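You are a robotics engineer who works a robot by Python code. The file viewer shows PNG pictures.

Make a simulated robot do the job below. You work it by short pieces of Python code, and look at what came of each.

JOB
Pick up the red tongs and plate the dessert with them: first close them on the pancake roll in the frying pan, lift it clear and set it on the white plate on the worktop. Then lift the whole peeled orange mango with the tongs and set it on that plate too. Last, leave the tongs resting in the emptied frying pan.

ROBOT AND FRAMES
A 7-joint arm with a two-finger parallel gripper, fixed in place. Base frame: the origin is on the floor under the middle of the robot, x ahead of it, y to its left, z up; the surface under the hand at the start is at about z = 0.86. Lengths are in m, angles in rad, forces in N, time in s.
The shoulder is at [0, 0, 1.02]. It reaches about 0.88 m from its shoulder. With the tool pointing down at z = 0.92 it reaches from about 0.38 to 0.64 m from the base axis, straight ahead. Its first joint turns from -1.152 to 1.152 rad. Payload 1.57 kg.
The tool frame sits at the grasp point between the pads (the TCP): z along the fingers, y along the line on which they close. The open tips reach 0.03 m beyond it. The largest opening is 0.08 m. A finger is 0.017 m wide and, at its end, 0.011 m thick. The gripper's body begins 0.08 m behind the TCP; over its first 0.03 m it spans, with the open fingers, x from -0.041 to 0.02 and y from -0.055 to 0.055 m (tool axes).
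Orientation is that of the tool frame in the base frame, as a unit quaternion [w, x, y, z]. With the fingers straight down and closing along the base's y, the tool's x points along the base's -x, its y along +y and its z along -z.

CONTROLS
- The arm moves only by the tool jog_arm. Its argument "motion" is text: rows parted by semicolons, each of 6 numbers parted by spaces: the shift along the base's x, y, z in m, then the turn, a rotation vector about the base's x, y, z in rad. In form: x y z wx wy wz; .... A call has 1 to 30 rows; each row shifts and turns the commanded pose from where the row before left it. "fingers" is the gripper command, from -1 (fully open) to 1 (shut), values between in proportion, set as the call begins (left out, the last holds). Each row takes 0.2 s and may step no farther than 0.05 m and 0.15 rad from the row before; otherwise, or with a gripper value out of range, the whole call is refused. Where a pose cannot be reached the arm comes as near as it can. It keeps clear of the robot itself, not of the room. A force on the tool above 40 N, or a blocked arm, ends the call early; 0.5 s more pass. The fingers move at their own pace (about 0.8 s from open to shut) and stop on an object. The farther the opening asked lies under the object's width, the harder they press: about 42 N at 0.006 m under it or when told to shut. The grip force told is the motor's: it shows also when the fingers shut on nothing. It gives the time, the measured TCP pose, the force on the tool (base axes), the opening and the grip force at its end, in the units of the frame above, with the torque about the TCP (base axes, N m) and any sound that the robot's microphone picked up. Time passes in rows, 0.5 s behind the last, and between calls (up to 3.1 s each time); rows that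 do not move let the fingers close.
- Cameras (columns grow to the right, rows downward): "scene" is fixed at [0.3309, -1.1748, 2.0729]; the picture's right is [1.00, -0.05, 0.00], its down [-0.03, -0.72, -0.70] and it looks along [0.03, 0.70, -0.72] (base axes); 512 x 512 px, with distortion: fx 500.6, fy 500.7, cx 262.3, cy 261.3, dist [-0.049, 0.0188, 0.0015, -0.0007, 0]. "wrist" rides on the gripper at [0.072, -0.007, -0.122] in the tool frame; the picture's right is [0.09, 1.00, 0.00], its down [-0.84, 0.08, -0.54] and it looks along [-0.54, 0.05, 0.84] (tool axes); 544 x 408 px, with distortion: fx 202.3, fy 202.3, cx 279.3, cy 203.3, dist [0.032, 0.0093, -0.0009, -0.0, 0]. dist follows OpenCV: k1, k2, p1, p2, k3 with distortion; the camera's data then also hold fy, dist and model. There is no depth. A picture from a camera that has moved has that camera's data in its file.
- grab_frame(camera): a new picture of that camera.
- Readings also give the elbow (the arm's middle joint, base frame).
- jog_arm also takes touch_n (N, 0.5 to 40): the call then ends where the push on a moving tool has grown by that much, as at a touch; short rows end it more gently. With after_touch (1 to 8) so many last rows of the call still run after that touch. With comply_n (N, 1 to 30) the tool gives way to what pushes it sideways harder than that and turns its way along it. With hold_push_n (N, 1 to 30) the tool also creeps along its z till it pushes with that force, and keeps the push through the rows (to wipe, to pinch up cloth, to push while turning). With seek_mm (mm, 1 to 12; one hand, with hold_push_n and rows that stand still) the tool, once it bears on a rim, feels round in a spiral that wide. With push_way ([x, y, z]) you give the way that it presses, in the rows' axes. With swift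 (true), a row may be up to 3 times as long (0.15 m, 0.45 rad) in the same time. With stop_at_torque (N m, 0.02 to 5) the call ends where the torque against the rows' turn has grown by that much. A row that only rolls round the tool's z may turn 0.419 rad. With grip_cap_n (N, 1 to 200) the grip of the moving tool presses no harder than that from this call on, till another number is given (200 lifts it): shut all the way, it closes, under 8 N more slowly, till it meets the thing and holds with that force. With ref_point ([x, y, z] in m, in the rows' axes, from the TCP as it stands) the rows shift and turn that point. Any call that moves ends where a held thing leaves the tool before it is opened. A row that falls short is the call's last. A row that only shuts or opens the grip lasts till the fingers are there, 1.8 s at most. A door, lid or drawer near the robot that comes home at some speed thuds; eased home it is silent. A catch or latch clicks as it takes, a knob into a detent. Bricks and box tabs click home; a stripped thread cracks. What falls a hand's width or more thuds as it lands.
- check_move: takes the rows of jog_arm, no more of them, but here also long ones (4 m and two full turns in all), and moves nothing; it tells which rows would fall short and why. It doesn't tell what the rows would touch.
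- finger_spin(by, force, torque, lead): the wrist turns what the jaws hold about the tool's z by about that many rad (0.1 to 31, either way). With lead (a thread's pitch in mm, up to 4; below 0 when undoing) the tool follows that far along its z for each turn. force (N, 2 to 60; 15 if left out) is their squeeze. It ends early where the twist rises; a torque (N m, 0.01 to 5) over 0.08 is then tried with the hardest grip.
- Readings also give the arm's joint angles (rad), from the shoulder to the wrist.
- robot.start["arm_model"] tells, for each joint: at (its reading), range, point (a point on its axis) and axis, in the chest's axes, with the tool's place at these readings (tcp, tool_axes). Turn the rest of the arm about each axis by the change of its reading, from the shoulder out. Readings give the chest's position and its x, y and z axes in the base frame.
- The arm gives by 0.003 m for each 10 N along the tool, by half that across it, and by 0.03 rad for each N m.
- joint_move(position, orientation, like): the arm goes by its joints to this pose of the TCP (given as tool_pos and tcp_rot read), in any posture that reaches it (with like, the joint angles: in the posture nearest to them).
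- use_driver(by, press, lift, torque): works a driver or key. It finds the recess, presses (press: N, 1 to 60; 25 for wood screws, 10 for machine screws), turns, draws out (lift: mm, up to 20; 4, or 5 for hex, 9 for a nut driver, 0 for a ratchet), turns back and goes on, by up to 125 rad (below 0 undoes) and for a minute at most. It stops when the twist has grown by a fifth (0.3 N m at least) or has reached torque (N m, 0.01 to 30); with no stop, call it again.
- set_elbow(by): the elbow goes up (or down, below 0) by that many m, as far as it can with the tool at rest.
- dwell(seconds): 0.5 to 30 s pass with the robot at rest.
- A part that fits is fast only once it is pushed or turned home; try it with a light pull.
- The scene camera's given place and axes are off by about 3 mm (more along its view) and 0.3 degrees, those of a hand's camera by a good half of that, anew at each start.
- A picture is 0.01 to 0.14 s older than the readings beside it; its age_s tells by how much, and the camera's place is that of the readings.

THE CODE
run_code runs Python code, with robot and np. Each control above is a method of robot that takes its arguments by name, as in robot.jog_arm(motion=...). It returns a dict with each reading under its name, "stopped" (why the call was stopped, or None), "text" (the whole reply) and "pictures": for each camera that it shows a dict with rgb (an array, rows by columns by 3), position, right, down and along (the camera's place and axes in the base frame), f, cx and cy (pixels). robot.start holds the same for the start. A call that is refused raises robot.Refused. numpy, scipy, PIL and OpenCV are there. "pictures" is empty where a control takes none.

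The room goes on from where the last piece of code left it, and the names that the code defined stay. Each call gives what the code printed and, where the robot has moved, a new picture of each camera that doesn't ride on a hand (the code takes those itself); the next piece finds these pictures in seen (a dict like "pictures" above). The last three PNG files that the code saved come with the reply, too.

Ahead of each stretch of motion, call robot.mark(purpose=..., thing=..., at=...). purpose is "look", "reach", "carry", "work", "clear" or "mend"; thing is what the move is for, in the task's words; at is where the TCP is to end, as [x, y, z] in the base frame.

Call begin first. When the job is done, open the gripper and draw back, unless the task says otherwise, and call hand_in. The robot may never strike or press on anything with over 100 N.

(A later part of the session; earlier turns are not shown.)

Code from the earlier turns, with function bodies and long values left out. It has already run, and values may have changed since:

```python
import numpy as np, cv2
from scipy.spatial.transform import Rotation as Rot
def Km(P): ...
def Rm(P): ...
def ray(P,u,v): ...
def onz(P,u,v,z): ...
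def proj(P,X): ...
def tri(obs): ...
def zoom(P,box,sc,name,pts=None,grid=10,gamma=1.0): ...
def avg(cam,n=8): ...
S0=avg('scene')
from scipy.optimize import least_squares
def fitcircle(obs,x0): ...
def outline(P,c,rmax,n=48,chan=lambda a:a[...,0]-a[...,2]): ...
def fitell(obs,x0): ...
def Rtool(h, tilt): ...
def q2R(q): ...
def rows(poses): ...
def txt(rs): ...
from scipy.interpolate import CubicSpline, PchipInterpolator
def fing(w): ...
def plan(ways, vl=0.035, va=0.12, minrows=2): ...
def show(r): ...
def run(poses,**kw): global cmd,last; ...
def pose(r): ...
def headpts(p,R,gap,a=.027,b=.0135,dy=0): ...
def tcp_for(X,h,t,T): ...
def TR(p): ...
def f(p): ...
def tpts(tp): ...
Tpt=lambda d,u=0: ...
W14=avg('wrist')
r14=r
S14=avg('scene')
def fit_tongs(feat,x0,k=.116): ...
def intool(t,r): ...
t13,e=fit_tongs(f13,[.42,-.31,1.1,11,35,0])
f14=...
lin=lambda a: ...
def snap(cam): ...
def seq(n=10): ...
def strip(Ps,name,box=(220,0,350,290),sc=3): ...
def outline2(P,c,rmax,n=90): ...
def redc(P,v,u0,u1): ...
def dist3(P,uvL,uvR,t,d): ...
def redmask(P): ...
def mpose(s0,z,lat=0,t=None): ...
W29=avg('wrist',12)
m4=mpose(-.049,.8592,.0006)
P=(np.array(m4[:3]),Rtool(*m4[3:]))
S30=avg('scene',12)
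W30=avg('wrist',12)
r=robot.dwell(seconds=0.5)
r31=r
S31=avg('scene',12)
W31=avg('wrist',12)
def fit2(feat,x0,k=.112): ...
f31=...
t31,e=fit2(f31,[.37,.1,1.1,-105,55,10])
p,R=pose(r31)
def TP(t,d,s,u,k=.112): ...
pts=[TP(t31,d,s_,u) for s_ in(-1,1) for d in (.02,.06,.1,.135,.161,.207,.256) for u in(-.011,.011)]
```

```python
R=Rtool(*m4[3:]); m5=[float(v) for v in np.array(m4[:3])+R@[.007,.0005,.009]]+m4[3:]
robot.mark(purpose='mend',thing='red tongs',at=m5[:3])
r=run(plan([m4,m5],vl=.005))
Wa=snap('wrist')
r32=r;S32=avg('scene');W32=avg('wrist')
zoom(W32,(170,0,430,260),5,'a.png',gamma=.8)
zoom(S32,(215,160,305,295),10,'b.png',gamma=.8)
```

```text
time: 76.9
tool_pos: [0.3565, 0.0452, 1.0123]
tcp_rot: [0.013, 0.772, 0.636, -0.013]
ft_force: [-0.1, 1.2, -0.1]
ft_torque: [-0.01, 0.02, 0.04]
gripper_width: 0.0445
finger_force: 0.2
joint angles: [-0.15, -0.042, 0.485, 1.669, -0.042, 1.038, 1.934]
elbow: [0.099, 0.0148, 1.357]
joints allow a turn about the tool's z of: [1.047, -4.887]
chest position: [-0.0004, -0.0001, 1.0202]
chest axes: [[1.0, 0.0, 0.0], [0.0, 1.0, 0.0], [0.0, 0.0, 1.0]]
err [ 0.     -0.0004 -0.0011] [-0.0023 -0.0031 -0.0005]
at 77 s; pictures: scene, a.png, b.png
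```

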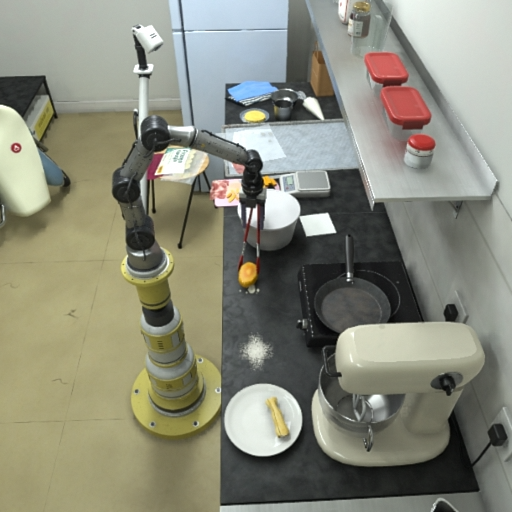

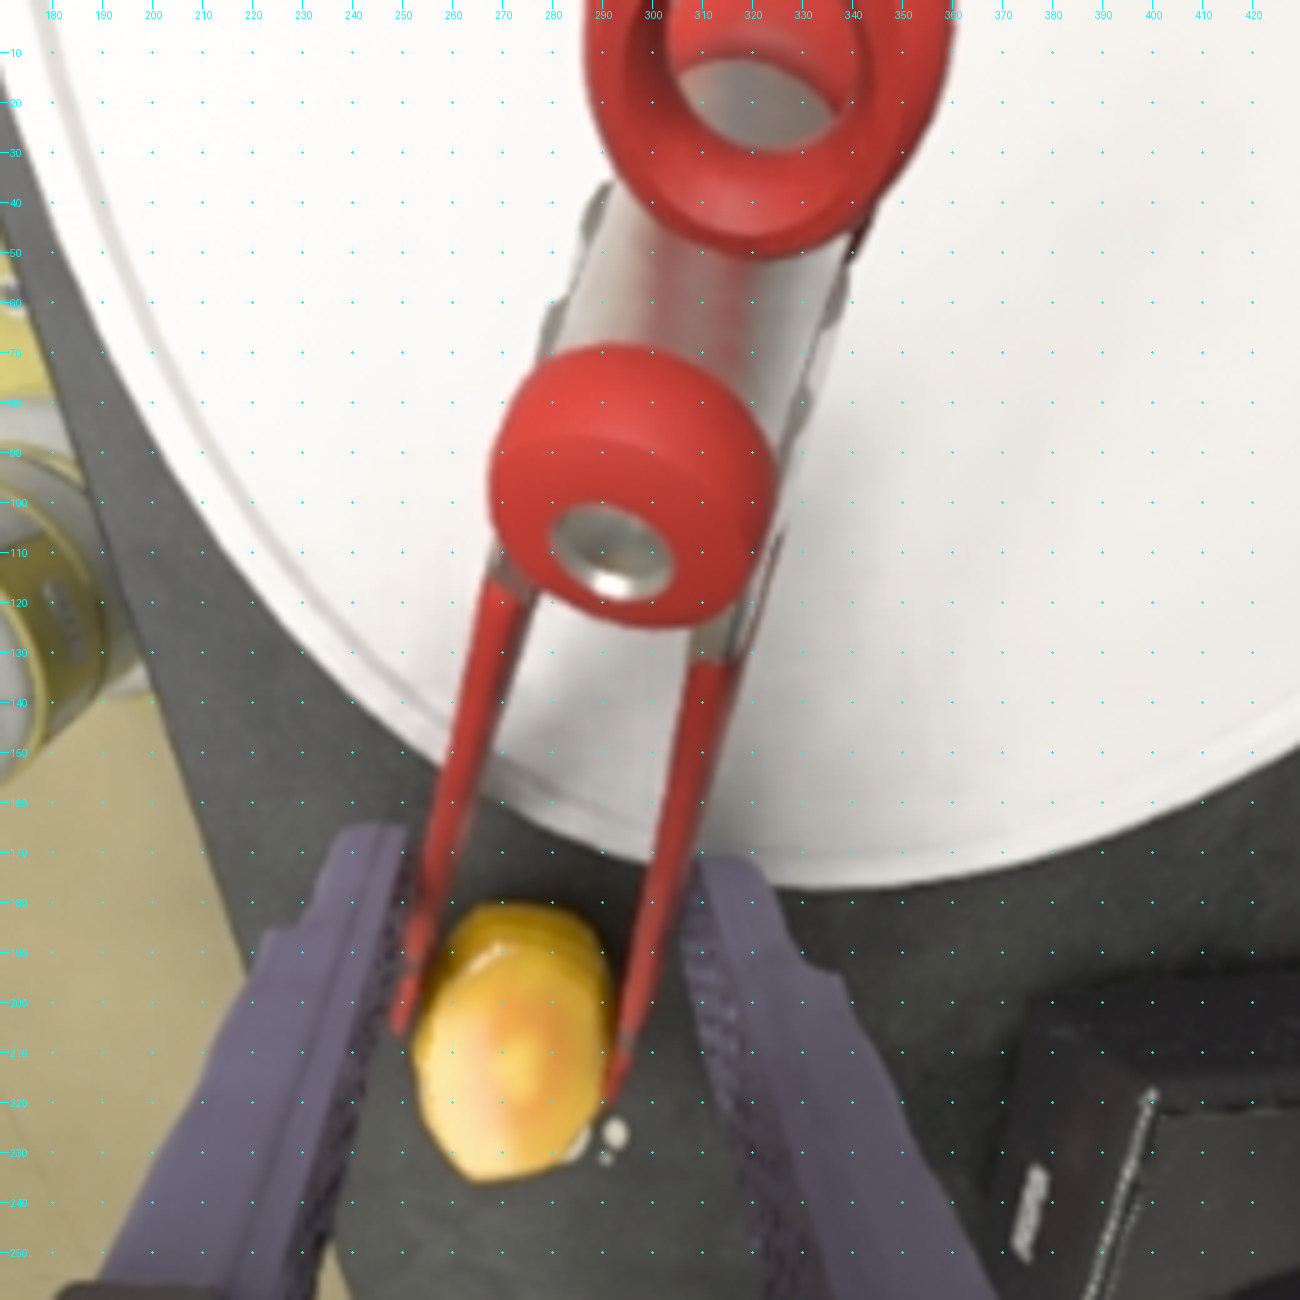

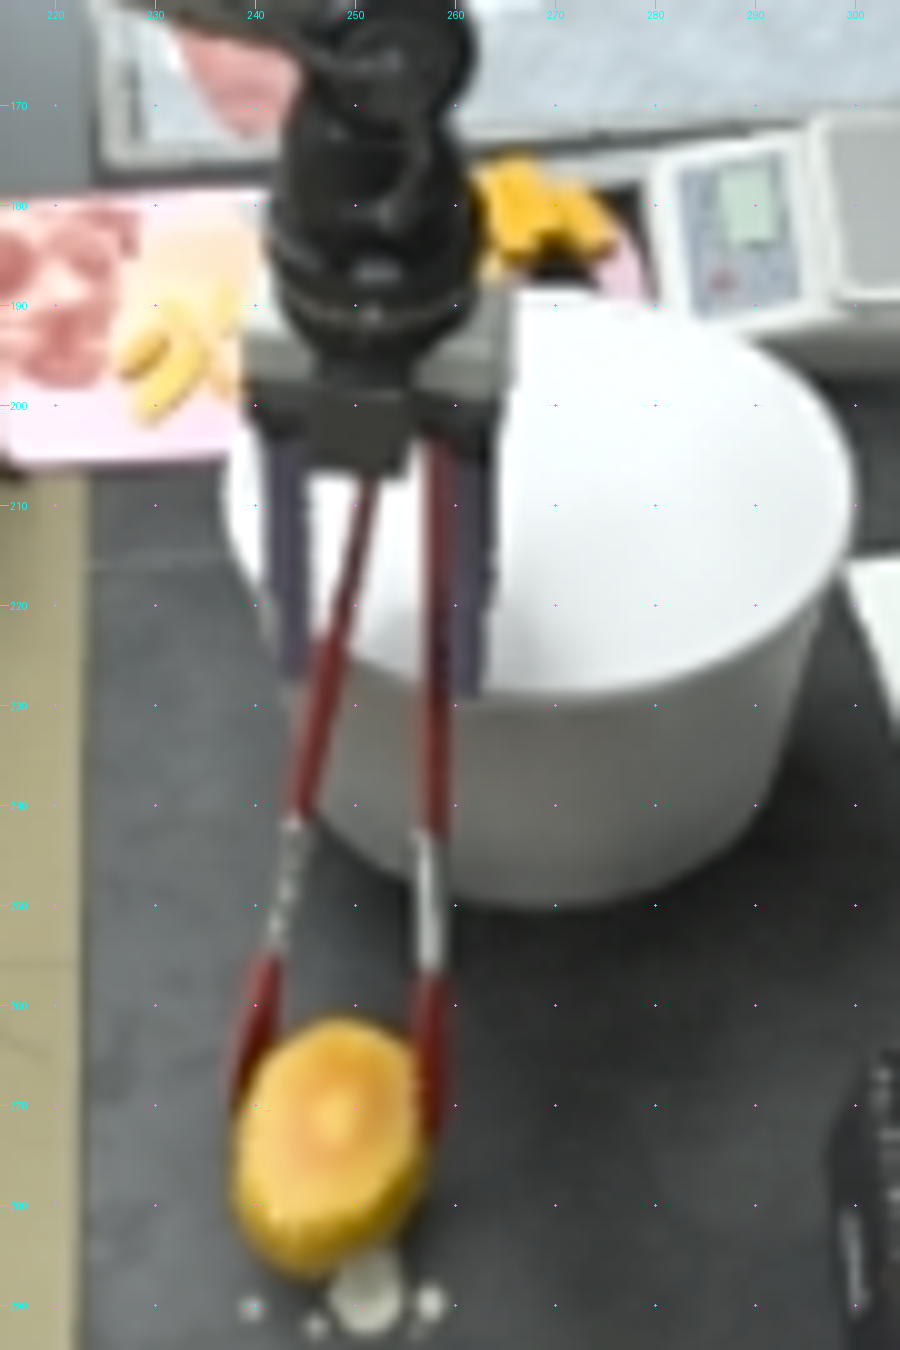

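```python
r=robot.dwell(seconds=0.5); print(r['text'])
r33=r;snap('scene');S33=avg('scene',12);W33=avg('wrist',12)
f33=[(W33,(292,109.5),(0,0,.015)),(W33,(323,8),(-.015,0,0)),(W33,(271,117),(.02,-1,.011)),(W33,(311,132),(.02,1,.011)),(W33,(249.3,206.5),(.256,-1,.0135)),(W33,(291.5,219.5),(.256,1,.0135)),(W33,(295.5,206),(.161,1,.011)),(S33,(244.3,241.3),(.161,-1,.008)),(S33,(257.7,243),(.161,1,.008)),(S33,(241.7,255),(.207,-1,.005)),(S33,(257.5,257),(.207,1,.005)),(S33,(257.3,274),(.264,1,0))]
t33,e=fit2(f33,t31); print(t33,e)
p,R=pose(r33)
for s_ in(-1,1):
    for d in (.08,.10,.12,.135,.15): print(s_,d,'axis T',R.T@(TP(t33,d,s_,0)-p),'axis W',TP(t33,d,s_,0),'low W',TP(t33,d,s_,-.011),round(np.hypot(*(TP(t33,d,s_,-.011)[:2]-[.413,.1406])),4))
    print('corner',TP(t33,.264,s_,-.014),'fore',TP(t33,.264,s_,.014))
print('mango spot',tri([(W33,272,213),(S33,247.8,270.7)]))
pts=[TP(t33,d,s_,u) for s_ in(-1,1) for d in (.02,.06,.1,.135,.161,.207,.256) for u in(-.011,.011)]
zoom(W33,(220,80,360,245),8,'a.png',gamma=.8,pts=proj(W33,pts))
zoom(S33,(225,195,285,290),12,'b.png',gamma=.8,pts=proj(S33,pts))
print(fitcircle([(W33,*q) for q in [(175,40),(196,88),(230,131),(270,159),(335,177),(380,171.5),(425,151.5)]]+[(S33,268,229.3),(S33,284,226),(S33,237,209.5),(S33,300,208.5)],[.4,.1,1.0,.1]))
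zoom(W33,(235,170,310,245),14,'c.png',gamma=.7)
```

```text
time: 77.4
tool_pos: [0.3566, 0.0451, 1.0125]
tcp_rot: [0.013, 0.772, 0.636, -0.013]
ft_force: [-0.6, 0.8, 0.1]
mean force: [-0.13, 0.05, -0.19]
ft_torque: [0.01, -0.01, 0.02]
gripper_width: 0.0445
finger_force: 0.6
joint angles: [-0.15, -0.042, 0.485, 1.669, -0.042, 1.038, 1.934]
elbow: [0.099, 0.0148, 1.357]
chest position: [-0.0004, -0.0001, 1.0202]
chest axes: [[1.0, 0.0, 0.0], [0.0, 1.0, 0.0], [0.0, 0.0, 1.0]]
[   0.3719    0.1192    1.0566 -101.3904   44.9902   13.1418] [ 0.7 -0.9  0.  -0.9  0.1  1.8 -0.5  1.1  0.4 -0.3  0.6  0.  -0.6  0.
 -0.7  0.4 -0.7  0.2 -0.7  0.6 -0.3  0.5  0.3  1. ]
-1 0.08 axis T [ 0.022  -0.0136  0.0139] axis W [0.3474 0.0688 0.9978] low W [0.3513 0.0758 0.9902] 0.0895
-1 0.1 axis T [ 0.0088 -0.016   0.0289] axis W [0.3425 0.0557 0.9833] low W [0.3465 0.0627 0.9757] 0.1025
-1 0.12 axis T [-0.0044 -0.0183  0.0439] axis W [0.3377 0.0427 0.9688] low W [0.3416 0.0496 0.9612] 0.1157
-1 0.135 axis T [-0.0143 -0.02    0.0551] axis W [0.334  0.0328 0.9579] low W [0.338  0.0398 0.9503] 0.1257
-1 0.15 axis T [-0.0243 -0.0218  0.0663] axis W [0.3304 0.023  0.947 ] low W [0.3343 0.03   0.9394] 0.1358
corner [ 0.3077 -0.0427  0.8547] fore [ 0.2976 -0.0604  0.874 ]
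1 0.08 axis T [0.0171 0.0145 0.0095] axis W [0.3741 0.0587 1.0024] low W [0.378  0.0656 0.9948] 0.0827
1 0.1 axis T [0.003  0.0165 0.0238] axis W [0.3733 0.0441 0.9886] low W [0.3773 0.051  0.9811] 0.0965
1 0.12 axis T [-0.011   0.0186  0.0381] axis W [0.3726 0.0294 0.9748] low W [0.3766 0.0363 0.9673] 0.1105
1 0.135 axis T [-0.0215  0.0201  0.0489] axis W [0.3721 0.0184 0.9645] low W [0.376  0.0253 0.9569] 0.121
1 0.15 axis T [-0.032   0.0216  0.0596] axis W [0.3715 0.0074 0.9542] low W [0.3755 0.0144 0.9466] 0.1317
corner [ 0.3724 -0.0673  0.866 ] fore [ 0.3624 -0.0849  0.8853]
mango spot (array([ 0.3345, -0.0653,  0.8875]), [0.0013, 0.0013])
(array([0.4126, 0.143 , 0.9765, 0.1087]), np.float64(0.0022914854479347824))
at 77 s; pictures: scene, a.png, b.png, c.png
```

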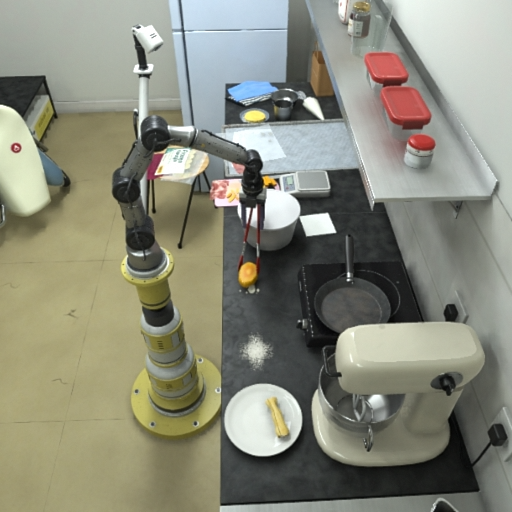

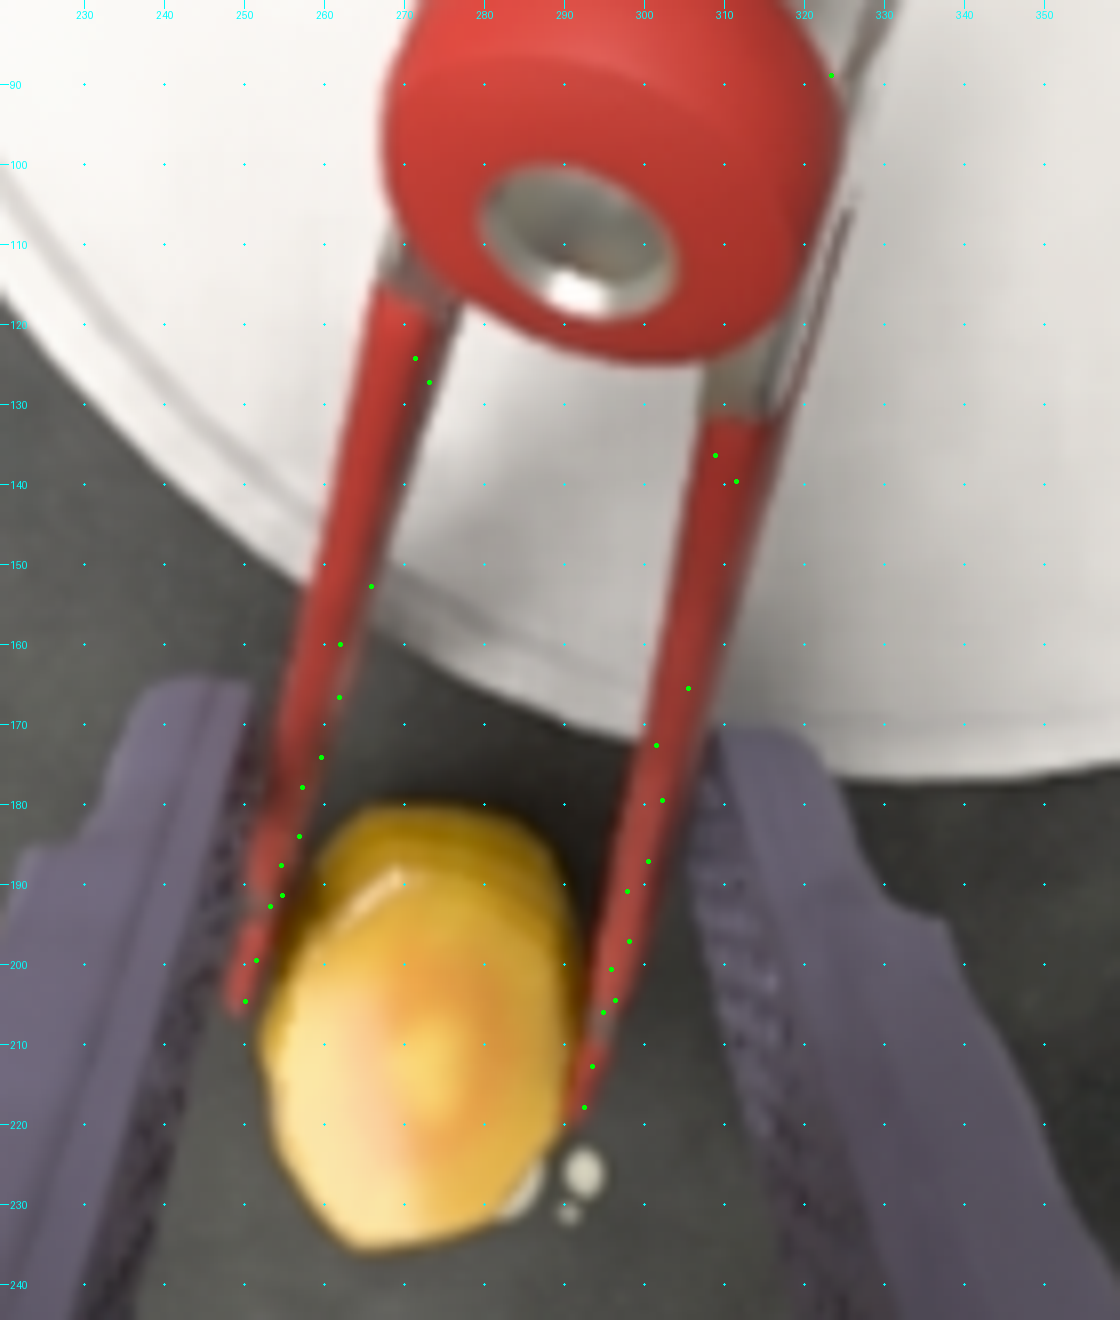

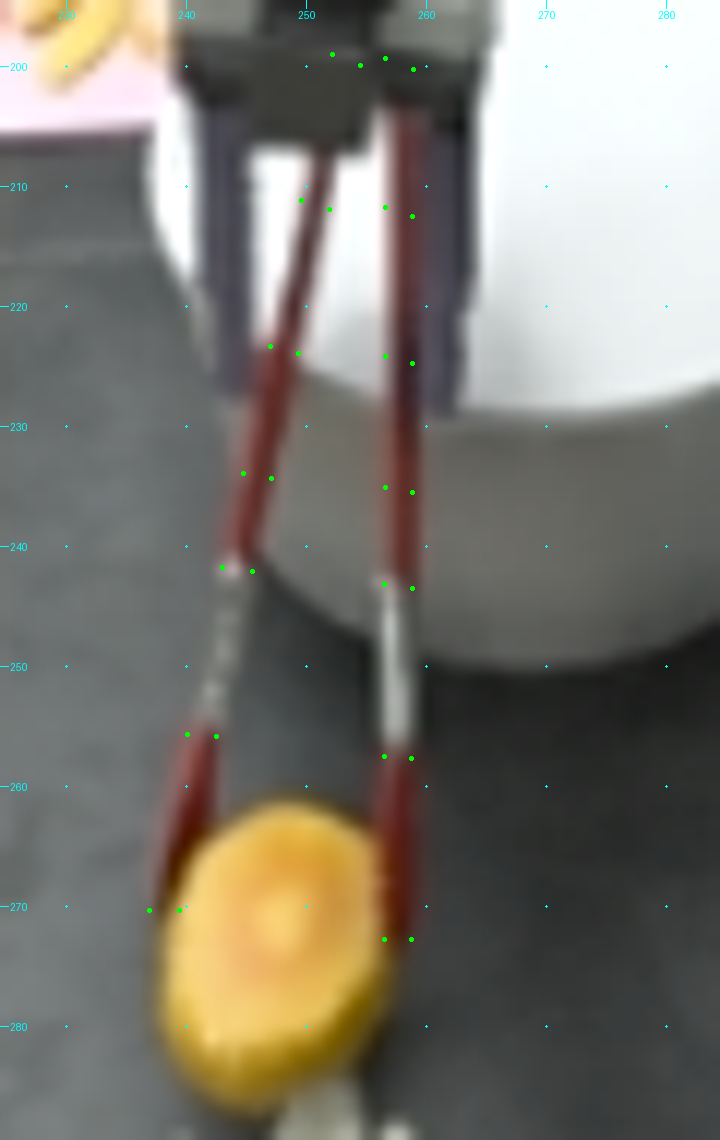

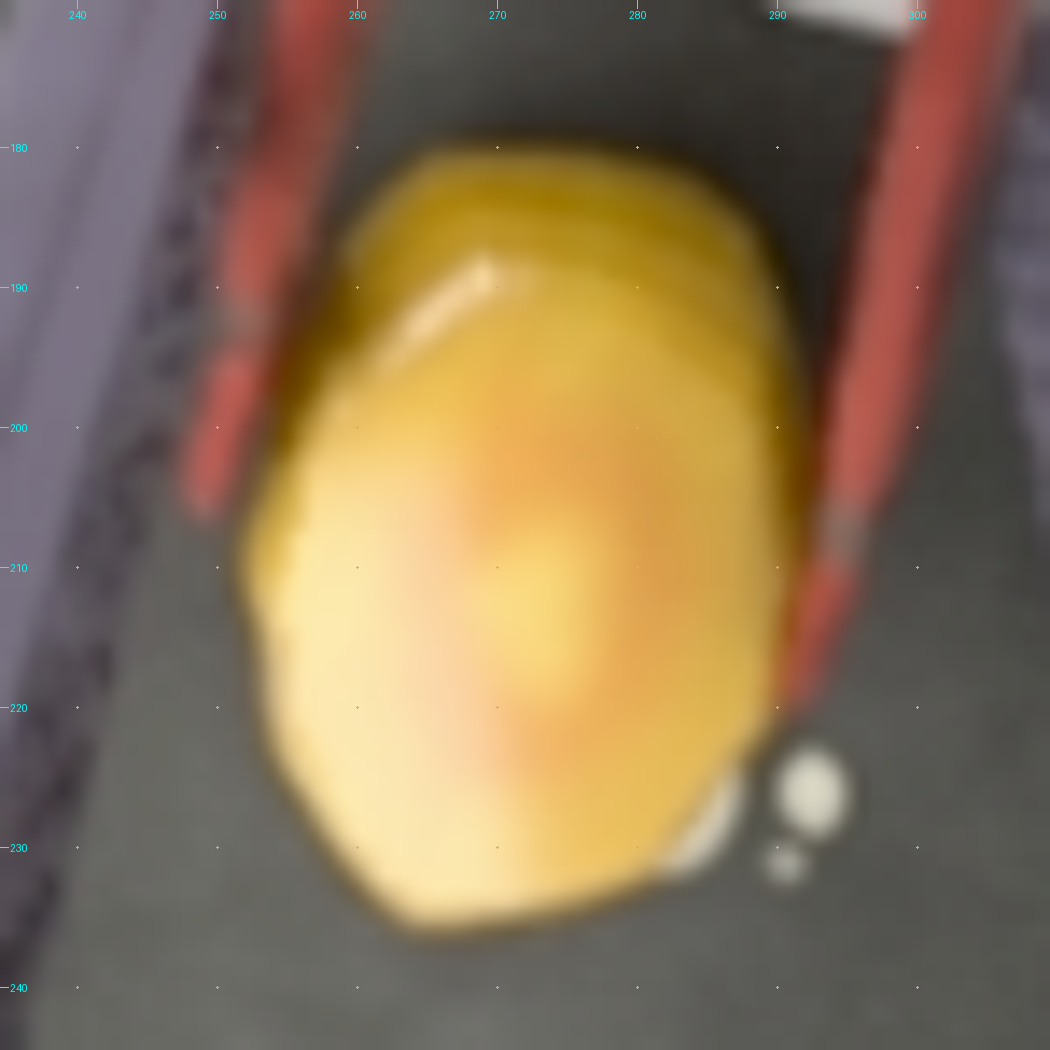

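```python
from scipy.spatial.transform import Slerp
def Rh(h,pitch,roll,phi): return Rot.from_euler('ZYX',[h,pitch,roll],degrees=True).as_matrix()@Rtool(0,phi)
def plan2(ways,vl=.02,va=.08):
    # ways: (x,y,z,heading,pitch,roll,phi)
    W=np.array(ways,float); Rs=[Rh(*w[3:]) for w in W]
    ang=lambda A,B: np.linalg.norm(Rot.from_matrix(A@B.T).as_rotvec())
    seg=[max(np.linalg.norm(W[i+1,:3]-W[i,:3])/vl,ang(Rs[i+1],Rs[i])/va) for i in range(len(W)-1)]
    s=np.r_[0,np.cumsum(seg)]; f=PchipInterpolator(s,W); ss=np.linspace(0,s[-1],200); Q=f(ss); RR=[Rh(*q[3:]) for q in Q]
    L=np.r_[0,np.cumsum([max(np.linalg.norm(Q[i+1,:3]-Q[i,:3])/vl,ang(RR[i+1],RR[i])/va) for i in range(199)])]
    n=max(2,int(np.ceil(L[-1]+1.9))); wts=np.minimum(1,np.minimum(np.arange(1,n+1),np.arange(n,0,-1))/3.); t=np.cumsum(wts)/wts.sum()*L[-1]
    return [(q[:3],Rh(*q[3:])) for q in f(np.interp(t,L,ss))]
ori=[t33[3],t33[4],11.5,66]; Rg=Rh(*ori)
pg=t33[:3]+TR(t33)@[.137,0,-.007]-Rg@[.0085,0,.03]; print(pg,pg-m5[:3])
w0=m5[:3]+[-101,45,0,47]; w1=[float(v) for v in pg]+[float(v) for v in ori]
wm=list((np.array(w0)+w1)/2); wm[:3]=list(np.array(wm[:3])+.003*TR(t33)[:,2])
pl=plan2([w0,wm,w1],vl=.007,va=.06)
def bowl_d(q):
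    rr=np.hypot(q[0]-.4126,q[1]-.143)-.1087; dz=q[2]-.9765
    return np.hypot(max(rr,0),max(dz,0)) if (rr>0 or dz>0) else max(rr,dz)
for q,Q in pl:
    F=[q+Q@[x,s_*y,z] for x in(-.0085,0,.0085) for s_ in(-1,1) for y in(.019,.028,.041) for z in np.arange(-.03,.0301,.005)]
    ring=Q.T@(TP(t33,-.023,0,0)-q); top=[Q.T@(TP(t33,d,s_,.011)-q) for d in(0,.01,.02,.03) for s_ in(-1,1)]
    arms=[Q.T@(TP(t33,d,s_,u)-q) for d in np.arange(.08,.15,.005) for s_ in(-1,1) for u in(-.011,0,.011)]; arms=[a[1] for a in arms if abs(a[0])<.01 and a[2]<.032]
    print('bowl %.4f ring-cam %.4f bodygap %.4f arms y %.4f %.4f'%(min(map(bowl_d,F)),np.linalg.norm(ring-[.072,-.007,-.122]),min([a[0]-.02 for a in top if a[2]<-.078]+[1]),min(arms),max(arms)))
```

```text
[0.352  0.0325 0.9857] [-0.0045 -0.0131 -0.0277]
bowl 0.0057 ring-cam 0.0601 bodygap 1.0000 arms y -0.0193 0.0179
bowl 0.0037 ring-cam 0.0553 bodygap 1.0000 arms y -0.0197 0.0180
bowl 0.0010 ring-cam 0.0477 bodygap 1.0000 arms y -0.0202 0.0185
bowl 0.0046 ring-cam 0.0395 bodygap 1.0000 arms y -0.0207 0.0189
bowl 0.0074 ring-cam 0.0309 bodygap 0.0405 arms y -0.0213 0.0193
bowl 0.0093 ring-cam 0.0219 bodygap 0.0322 arms y -0.0217 0.0198
bowl 0.0103 ring-cam 0.0133 bodygap 0.0284 arms y -0.0221 0.0203
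bowl 0.0107 ring-cam 0.0093 bodygap 0.0210 arms y -0.0218 0.0209
bowl 0.0105 ring-cam 0.0089 bodygap 0.0194 arms y -0.0217 0.0210
at 77 s; pictures: none, as the robot has not moved
```

```python
def wp(d,u,roll,phi):
    o=[float(t33[3]),float(t33[4]),roll,phi]; return [float(v) for v in t33[:3]+TR(t33)@[d,0,u]-Rh(*o)@[-.0085,0,.03]]+o
def chk(pl,hw=.0265):
  for q,Q in pl:
    F=[q+Q@[x,s_*y,z] for x in(-.0085,0,.0085) for s_ in(-1,1) for z in np.arange(-.04,.0301,.005) for y in(.019,hw,hw+(.012 if z>.01 else .017))]
    ring=Q.T@(TP(t33,-.023,0,0)-q); top=[Q.T@(TP(t33,d,s_,.011)-q) for d in(0,.005,.01,.02,.03) for s_ in(-1,1)]
    arms=[Q.T@(TP(t33,d,s_,u)-q) for d in np.arange(.08,.15,.005) for s_ in(-1,1) for u in(-.011,0,.011)]; arms=[a[1] for a in arms if abs(a[0])<.01 and a[2]<.032]
    print('bowl %.4f ring-cam %.4f bodygap %.4f arms y %.4f %.4f'%(min(map(bowl_d,F)),np.linalg.norm(ring-[.072,-.007,-.122]),min([a[0]-.02 for a in top if a[2]<-.078]+[1]),min(arms),max(arms)),Q.T@(t33[:3]-q))
w1=wp(.128,-.001,11.5,66)
pl=plan2([w0,wp(.121,.007,8,61),w1],vl=.006,va=.06); chk(pl); print(np.array(w1))
```

```text
bowl 0.0065 ring-cam 0.0605 bodygap 1.0000 arms y -0.0192 0.0180 [ 0.0729  0.0011 -0.0472]
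bowl 0.0061 ring-cam 0.0566 bodygap 1.0000 arms y -0.0189 0.0182 [ 0.0713  0.0011 -0.0502]
bowl 0.0046 ring-cam 0.0500 bodygap 1.0000 arms y -0.0193 0.0183 [ 0.0683  0.001  -0.0553]
bowl 0.0022 ring-cam 0.0429 bodygap 1.0000 arms y -0.0191 0.0183 [ 0.0646  0.0008 -0.0611]
bowl -0.0007 ring-cam 0.0358 bodygap 1.0000 arms y -0.0195 0.0189 [ 0.0603  0.0006 -0.0674]
bowl 0.0000 ring-cam 0.0296 bodygap 0.0251 arms y -0.0186 0.0199 [ 0.0552  0.0006 -0.0737]
bowl -0.0011 ring-cam 0.0253 bodygap 0.0165 arms y -0.0192 0.0198 [ 0.0488  0.0003 -0.0809]
bowl -0.0030 ring-cam 0.0248 bodygap 0.0103 arms y -0.0194 0.0195 [ 0.0447  0.     -0.0853]
bowl -0.0032 ring-cam 0.0252 bodygap 0.0084 arms y -0.0201 0.0198 [ 0.0426 -0.     -0.0873]
[   0.3572    0.0497    0.9904 -101.3904   44.9902   11.5      66.    ]
at 77 s; pictures: none, as the robot has not moved
```

```python
w1=wp(.127,-.003,11.5,43)
pl=plan2([w0,wp(.124,.006,6,45),w1],vl=.005,va=.05); chk(pl); print(np.array(w1))
```

```text
bowl 0.0058 ring-cam 0.0621 bodygap 1.0000 arms y -0.0191 0.0181 [ 0.0751  0.0012 -0.0466]
bowl 0.0041 ring-cam 0.0617 bodygap 1.0000 arms y -0.0193 0.0184 [ 0.0778  0.0013 -0.0482]
bowl 0.0012 ring-cam 0.0609 bodygap 1.0000 arms y -0.0194 0.0192 [ 0.0815  0.0012 -0.0508]
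bowl -0.0001 ring-cam 0.0595 bodygap 1.0000 arms y -0.0194 0.0195 [ 0.0835  0.0007 -0.0537]
bowl -0.0006 ring-cam 0.0575 bodygap 1.0000 arms y -0.0195 0.0197 [ 0.0836  0.0002 -0.0564]
bowl -0.0019 ring-cam 0.0560 bodygap 1.0000 arms y -0.0195 0.0195 [ 0.0829 -0.     -0.058 ]
bowl -0.0029 ring-cam 0.0552 bodygap 1.0000 arms y -0.0196 0.0194 [ 0.0823 -0.0001 -0.0588]
[   0.3536    0.0412    0.9948 -101.3904   44.9902   11.5      43.    ]
at 77 s; pictures: none, as the robot has not moved
```

```python
def clr(w,hw=.0265):
    q=np.array(w[:3]);Q=Rh(*w[3:])
    return min(bowl_d(q+Q@[x,s_*y,z]) for x in(-.0085,0,.0085) for s_ in(-1,1) for z in np.arange(-.04,.0301,.005) for y in(.019,hw,hw+(.012 if z>.01 else .017)))
for u in (-.004,0,.003):
    print('u',u)
    for phi in (10,20,30,43,55,66): print(phi,[round(clr(wp(d,u,13,phi))*1000,1) for d in (.127,.131,.135,.14,.145,.15)])
```

```text
u -0.004
10 [np.float64(0.4), np.float64(2.7), np.float64(5.5), np.float64(9.0), np.float64(12.5), np.float64(16.0)]
20 [np.float64(-1.6), np.float64(1.2), np.float64(4.0), np.float64(7.5), np.float64(11.0), np.float64(14.5)]
30 [np.float64(-2.6), np.float64(0.2), np.float64(3.0), np.float64(6.5), np.float64(10.0), np.float64(13.5)]
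43 [np.float64(-3.2), np.float64(-0.4), np.float64(2.4), np.float64(5.9), np.float64(9.4), np.float64(12.9)]
55 [np.float64(-3.8), np.float64(-1.9), np.float64(0.1), np.float64(2.8), np.float64(5.5), np.float64(8.2)]
66 [np.float64(-5.7), np.float64(-4.1), np.float64(-2.3), np.float64(-1.2), np.float64(-0.1), np.float64(1.9)]
u 0
10 [np.float64(4.2), np.float64(5.6), np.float64(8.4), np.float64(11.9), np.float64(15.4), np.float64(18.9)]
20 [np.float64(1.4), np.float64(4.1), np.float64(6.9), np.float64(10.4), np.float64(13.9), np.float64(17.4)]
30 [np.float64(0.2), np.float64(3.0), np.float64(5.8), np.float64(9.3), np.float64(12.8), np.float64(16.4)]
43 [np.float64(-0.4), np.float64(2.4), np.float64(5.2), np.float64(8.7), np.float64(12.3), np.float64(15.8)]
55 [np.float64(-1.0), np.float64(1.0), np.float64(3.0), np.float64(5.7), np.float64(8.6), np.float64(11.6)]
66 [np.float64(-2.8), np.float64(-1.4), np.float64(0.4), np.float64(1.8), np.float64(3.8), np.float64(5.9)]
u 0.003
10 [np.float64(7.2), np.float64(8.1), np.float64(10.5), np.float64(14.0), np.float64(17.5), np.float64(21.0)]
20 [np.float64(4.4), np.float64(6.2), np.float64(9.0), np.float64(12.5), np.float64(16.0), np.float64(19.5)]
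30 [np.float64(2.4), np.float64(5.2), np.float64(8.0), np.float64(11.5), np.float64(15.0), np.float64(18.5)]
43 [np.float64(1.8), np.float64(4.6), np.float64(7.4), np.float64(10.9), np.float64(14.4), np.float64(17.9)]
55 [np.float64(1.2), np.float64(3.1), np.float64(5.4), np.float64(8.4), np.float64(11.3), np.float64(14.0)]
66 [np.float64(-0.7), np.float64(0.8), np.float64(2.9), np.float64(4.8), np.float64(6.7), np.float64(8.5)]
at 77 s; pictures: none, as the robot has not moved
```

```python
p,R=pose(r14); cam=np.array([.072,-.007,-.122]); al=np.array([-.54,.05,.84]); dn=np.array([-.84,.08,-.54]); rt=np.array([.09,1,0])
pts=[p+R@cam]+[p+R@(cam+a*al+b*dn+c*rt) for a in(0,-.023) for b in(-.0115,.0115) for c in(-.0115,.0115)]
zoom(S14,(265,255,310,295),25,'a.png',gamma=.6,pts=proj(S14,pts))
t14,e=fit_tongs(f14+[(W14,(332,20),(-.015,0,0)),(S14,(287.5,278.5),(0,0,.015)),(S14,(354.3,313),(.264,-1,0)),(S14,(347.3,298.5),(.264,1,0))],t13[:6]); print(e); h,a=intool(t14,r14); print('corner d',(np.array([-.0085,0,.03])-h)@a,'ring-cam',(h-.023*a-cam)@al)
```

```text
[ 0.7  1.6 -0.2 -0.9  0.   0.2  0.1 -0.3 -0.1 -0.3  1.1 -0.3  0.3  0.5
  0.4  0.3  0.7]
hingeT [ 0.0696  0.0011 -0.0692] phi 49.0640480157419 d at front edge 0.11913355130542456 z there 0.020759432383315526 tipT [-0.1034  0.0003  0.1302]
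corner d 0.12611638595463148 ring-cam 0.023313000788875795
at 77 s; pictures: a.png
```

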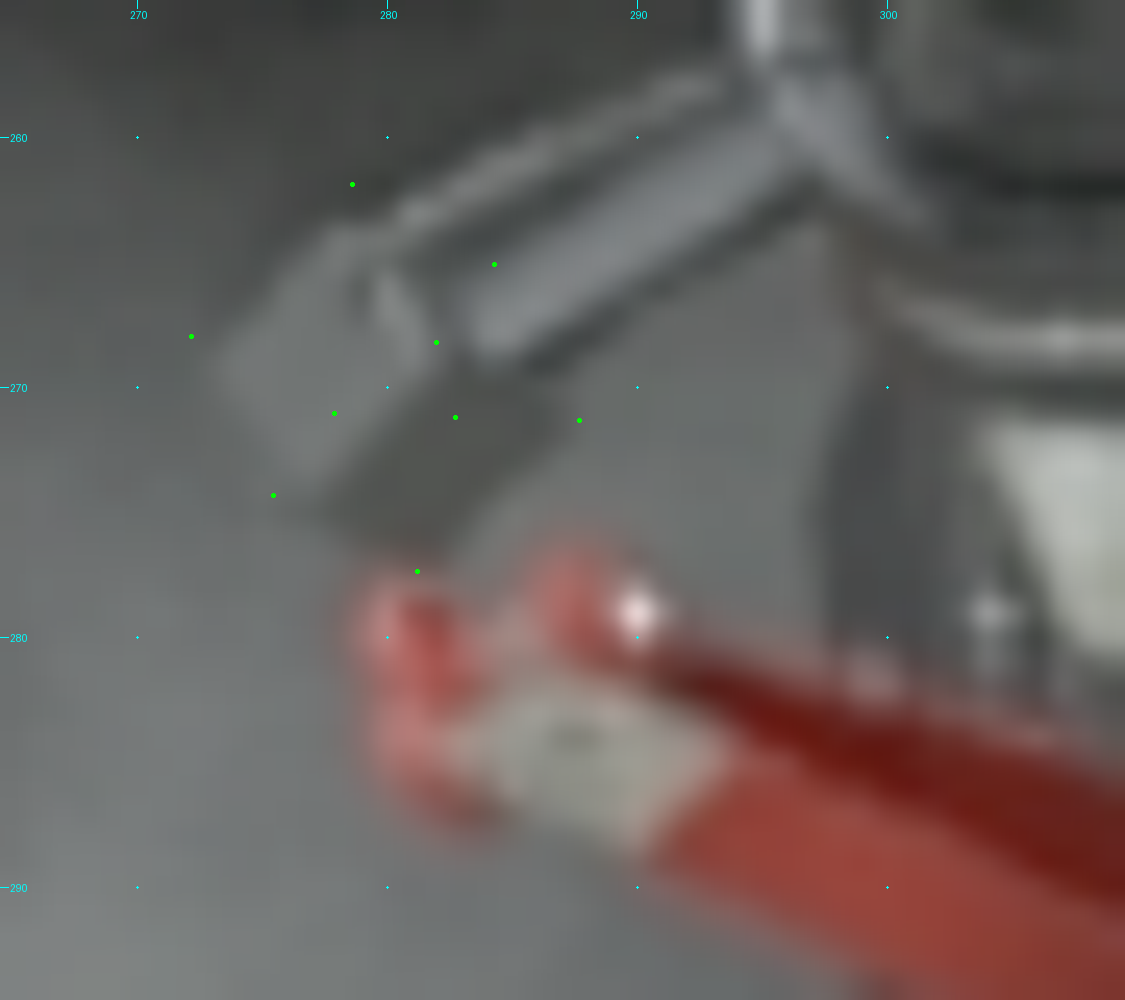

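```python
w1=wp(.138,-.003,11.5,41)
pl=plan2([w0,wp(.128,.010,5,45),w1],vl=.006,va=.05); chk(pl,.027)
robot.mark(purpose='mend',thing='red tongs',at=w1[:3])
r=run(pl,fingers=fing(.054))
r34=r;snap('scene');S34=avg('scene');W34=avg('wrist')
pts=[TP(t33,d,s_,u) for s_ in(-1,1) for d in (.02,.161,.256) for u in(.011,)]+[TP(t33,0,0,.015)]
zoom(W34,(200,40,380,270),6,'a.png',gamma=.8,pts=proj(W34,pts))
zoom(S34,(215,175,305,295),10,'b.png',gamma=.8)
```

```text
bowl 0.0061 ring-cam 0.0624 bodygap 1.0000 arms y -0.0190 0.0182 [ 0.0755  0.0013 -0.0464]
bowl 0.0048 ring-cam 0.0626 bodygap 1.0000 arms y -0.0190 0.0187 [ 0.0791  0.0017 -0.0477]
bowl 0.0029 ring-cam 0.0630 bodygap 1.0000 arms y -0.0189 0.0198 [ 0.0843  0.0019 -0.0498]
bowl 0.0049 ring-cam 0.0628 bodygap 1.0000 arms y -0.0194 0.0203 [ 0.0886  0.0016 -0.0528]
bowl 0.0053 ring-cam 0.0612 bodygap 1.0000 arms y -0.0202 0.0203 [ 0.0902  0.0009 -0.0563]
bowl 0.0053 ring-cam 0.0601 bodygap 1.0000 arms y -0.0198 0.0210 [ 0.0919  0.0004 -0.0596]
bowl 0.0050 ring-cam 0.0595 bodygap 1.0000 arms y -0.0205 0.0207 [ 0.0931  0.0001 -0.0617]
bowl 0.0049 ring-cam 0.0593 bodygap 1.0000 arms y -0.0207 0.0205 [ 0.0937 -0.0001 -0.0628]
time: 79.5
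tool_pos: [0.3523, 0.0333, 0.9862]
tcp_rot: [0.036, 0.811, 0.579, 0.07]
ft_force: [0.2, 0.5, 0.3]
ft_torque: [0.02, 0.02, -0.01]
gripper_width: 0.0536
finger_force: 0.2
joint angles: [-0.089, -0.127, 0.517, 1.855, 0.01, 0.74, 1.983]
elbow: [0.0746, 0.0066, 1.3645]
joints allow a turn about the tool's z of: [0.873, -4.887]
chest position: [-0.0004, -0.0001, 1.0202]
chest axes: [[1.0, 0.0, 0.0], [0.0, 1.0, 0.0], [0.0, 0.0, 1.0]]
err [ 0.0006  0.0007 -0.0011] [-0.0061  0.0037  0.0048]
at 79 s; pictures: scene, a.png, b.png
```

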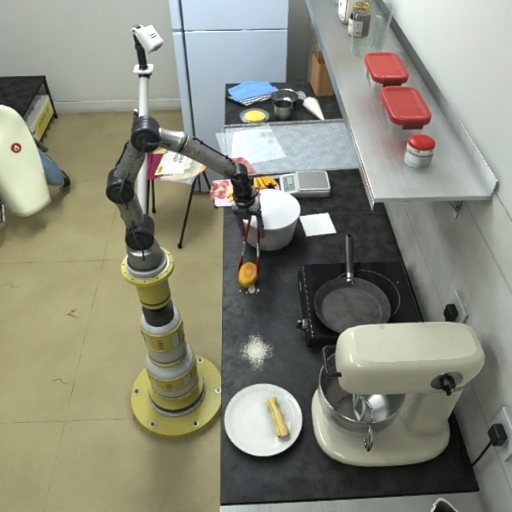

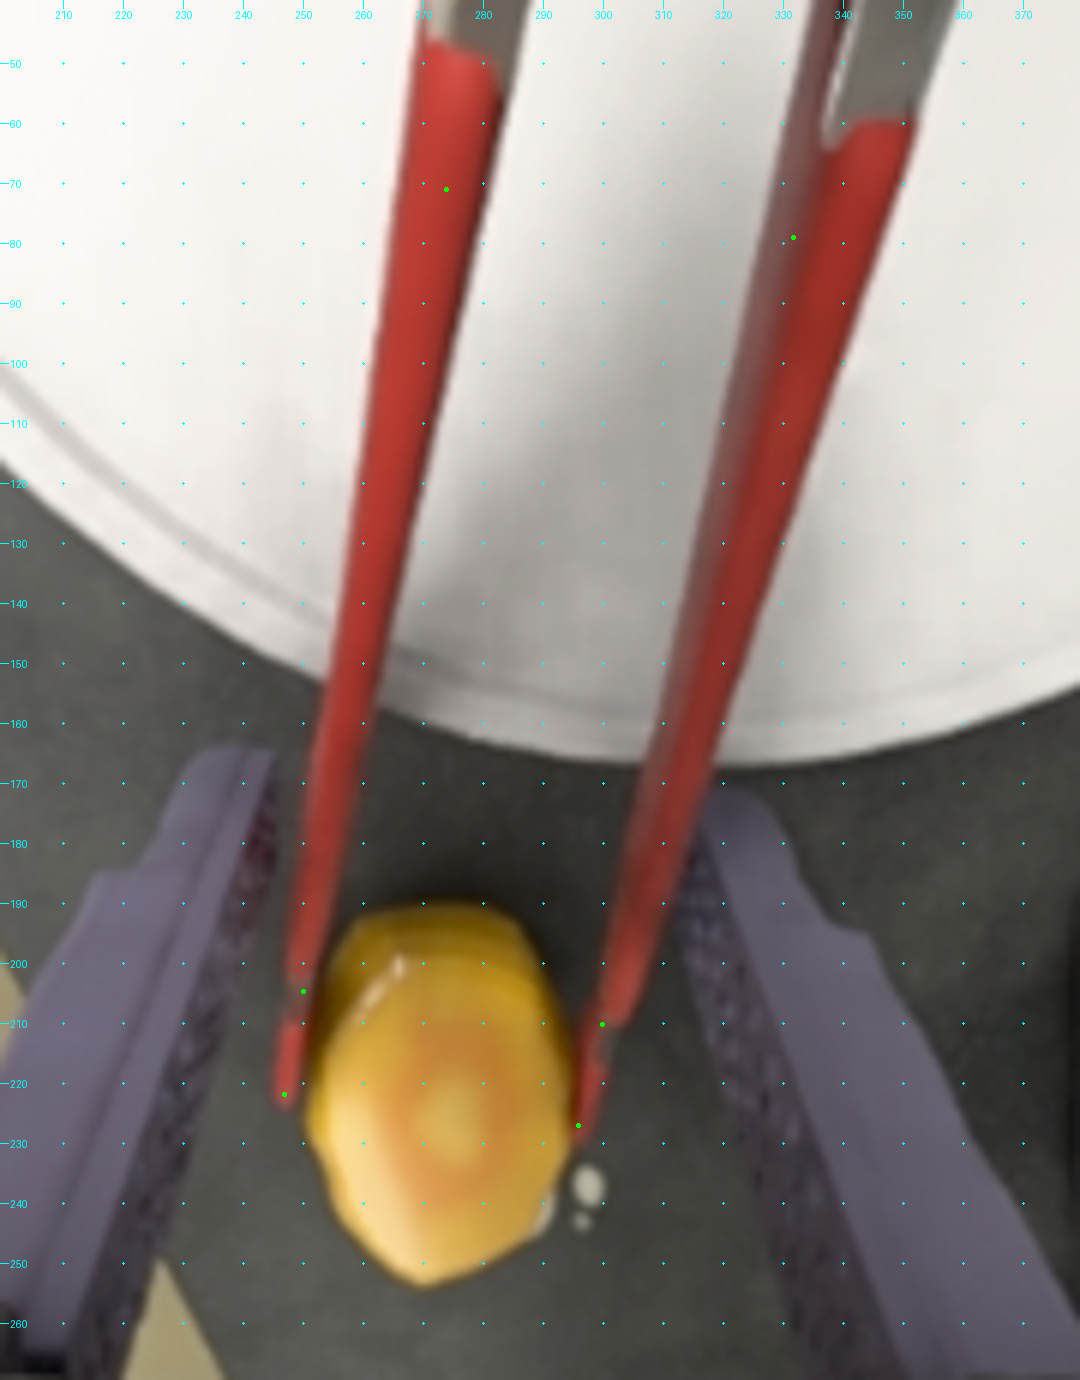

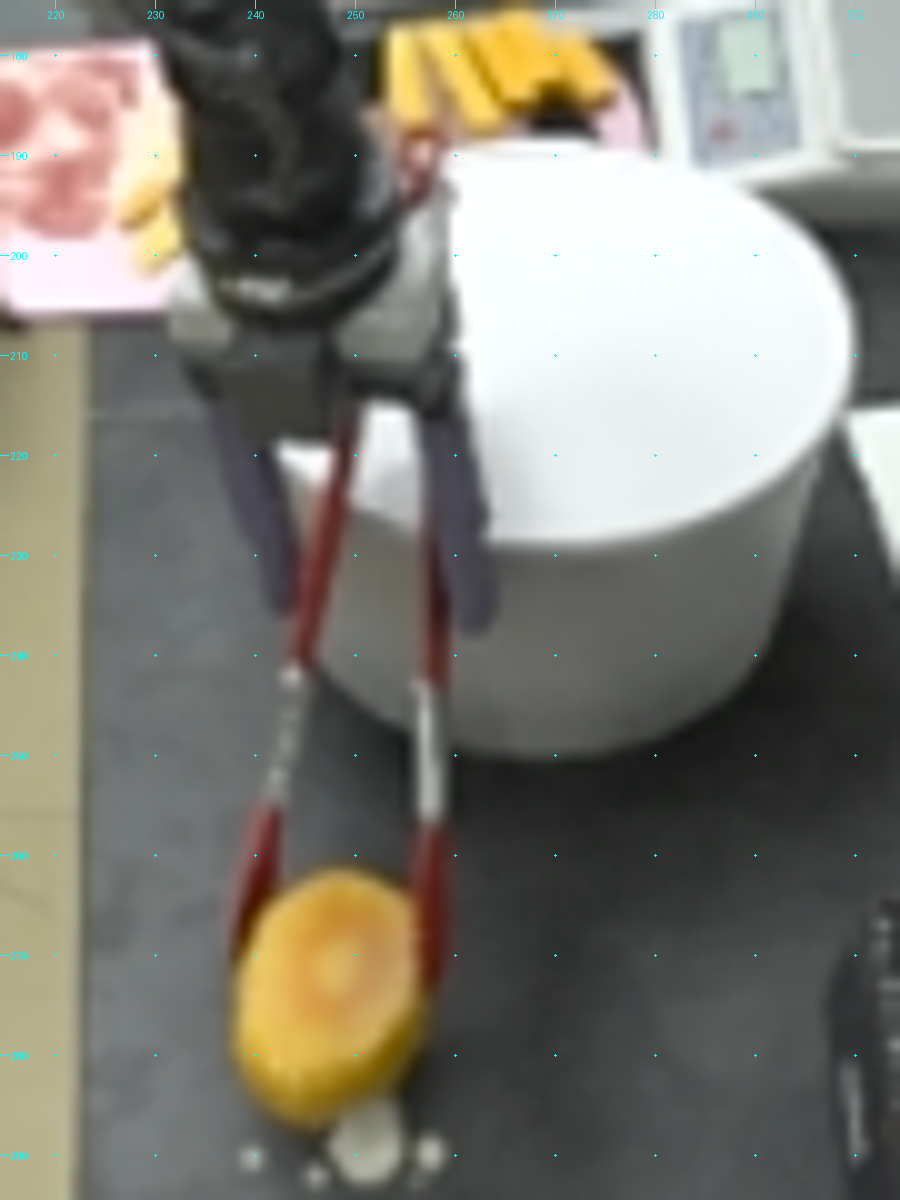

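```python
f34=[(W34,(277,48),(.02,-1,.011)),(W34,(346,60),(.02,1,.011)),(W34,(249.3,203),(.161,-1,.011)),(W34,(302,210),(.161,1,.011)),(W34,(246.7,224),(.256,-1,.0135)),(W34,(296,230),(.256,1,.0135))]
t34,e=fit2(f34+f33[2:],t33); print(t34,e); h,a=intool(t34,r34)
p,R=pose(r34); print('corner in tongs',TR(t34).T@(p+R@[-.0085,0,.03]-t34[:3]))
t34b,e=fit2(f34+f33[7:],t33); print(t34b,e); print('corner in tongs',TR(t34b).T@(p+R@[-.0085,0,.03]-t34b[:3]))
for s_ in(-1,1): print('corner',TP(t34,.264,s_,-.014),'fore',TP(t34,.264,s_,.014))
```

```text
[   0.3737    0.1227    1.0599 -101.7648   44.6416   13.6593] [ 0.3  0.6 -1.1  0.1  0.7  0.6 -0.9 -0.  -0.5 -0.4  0.2 -0.4  0.8 -0.3
  0.7 -0.6 -0.  -0.4  0.7  0.8  0.2  0.1 -0.5 -0.8 -0.5 -1.  -0.6 -0.6
 -0.2 -0.7  0.3 -0.2]
hingeT [ 0.0966  0.0011 -0.0674] phi 40.967139763393774 d at front edge 0.1391593898586819 z there 0.02384753038435143 tipT [-0.1028 -0.0006  0.1057]
corner in tongs [ 0.1432 -0.0004 -0.0046]
[   0.3747    0.1229    1.0581 -101.9817   44.2201   13.9012] [ 0.9  0.2 -0.9 -0.3  1.1  0.2 -0.7 -0.1 -0.3 -0.2  0.2  0.1 -0.4 -0.6
 -0.4 -0.8 -0.5 -0.4 -0.1 -0.5  0.3  0.1]
corner in tongs [ 0.1422 -0.0008 -0.004 ]
corner [ 0.3084 -0.0399  0.8588] fore [ 0.298  -0.0573  0.8781]
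corner [ 0.3728 -0.0652  0.8706] fore [ 0.3624 -0.0826  0.8899]
at 79 s; pictures: none, as the robot has not moved
```

```python
P=(np.array(w1[:3]),Rh(*w1[3:]))
robot.mark(purpose='work',thing='close the tongs on the mango',at=w1[:3])
r=run([P,P,P],fingers=fing(.0415))
r35=r;snap('scene');S35=avg('scene');W35=avg('wrist')
zoom(W35,(200,40,380,270),6,'a.png',gamma=.8)
zoom(S35,(215,175,305,295),10,'b.png',gamma=.8)
```

```text
time: 80.4
tool_pos: [0.3523, 0.0317, 0.9864]
tcp_rot: [0.035, 0.811, 0.579, 0.074]
ft_force: [-0.2, -0.1, 0.2]
mean force: [0.05, -0.21, 0.4]
ft_torque: [0.0, 0.0, -0.01]
gripper_width: 0.0438
finger_force: 16.0
joint angles: [-0.082, -0.129, 0.517, 1.855, 0.021, 0.738, 1.97]
elbow: [0.0731, 0.0063, 1.3651]
joints allow a turn about the tool's z of: [0.873, -4.887]
chest position: [-0.0004, -0.0001, 1.0202]
chest axes: [[1.0, 0.0, 0.0], [0.0, 1.0, 0.0], [0.0, 0.0, 1.0]]
err [ 0.0006 -0.0009 -0.0009] [ 0.0001 -0.0017  0.0052]
at 80 s; pictures: scene, a.png, b.png
```

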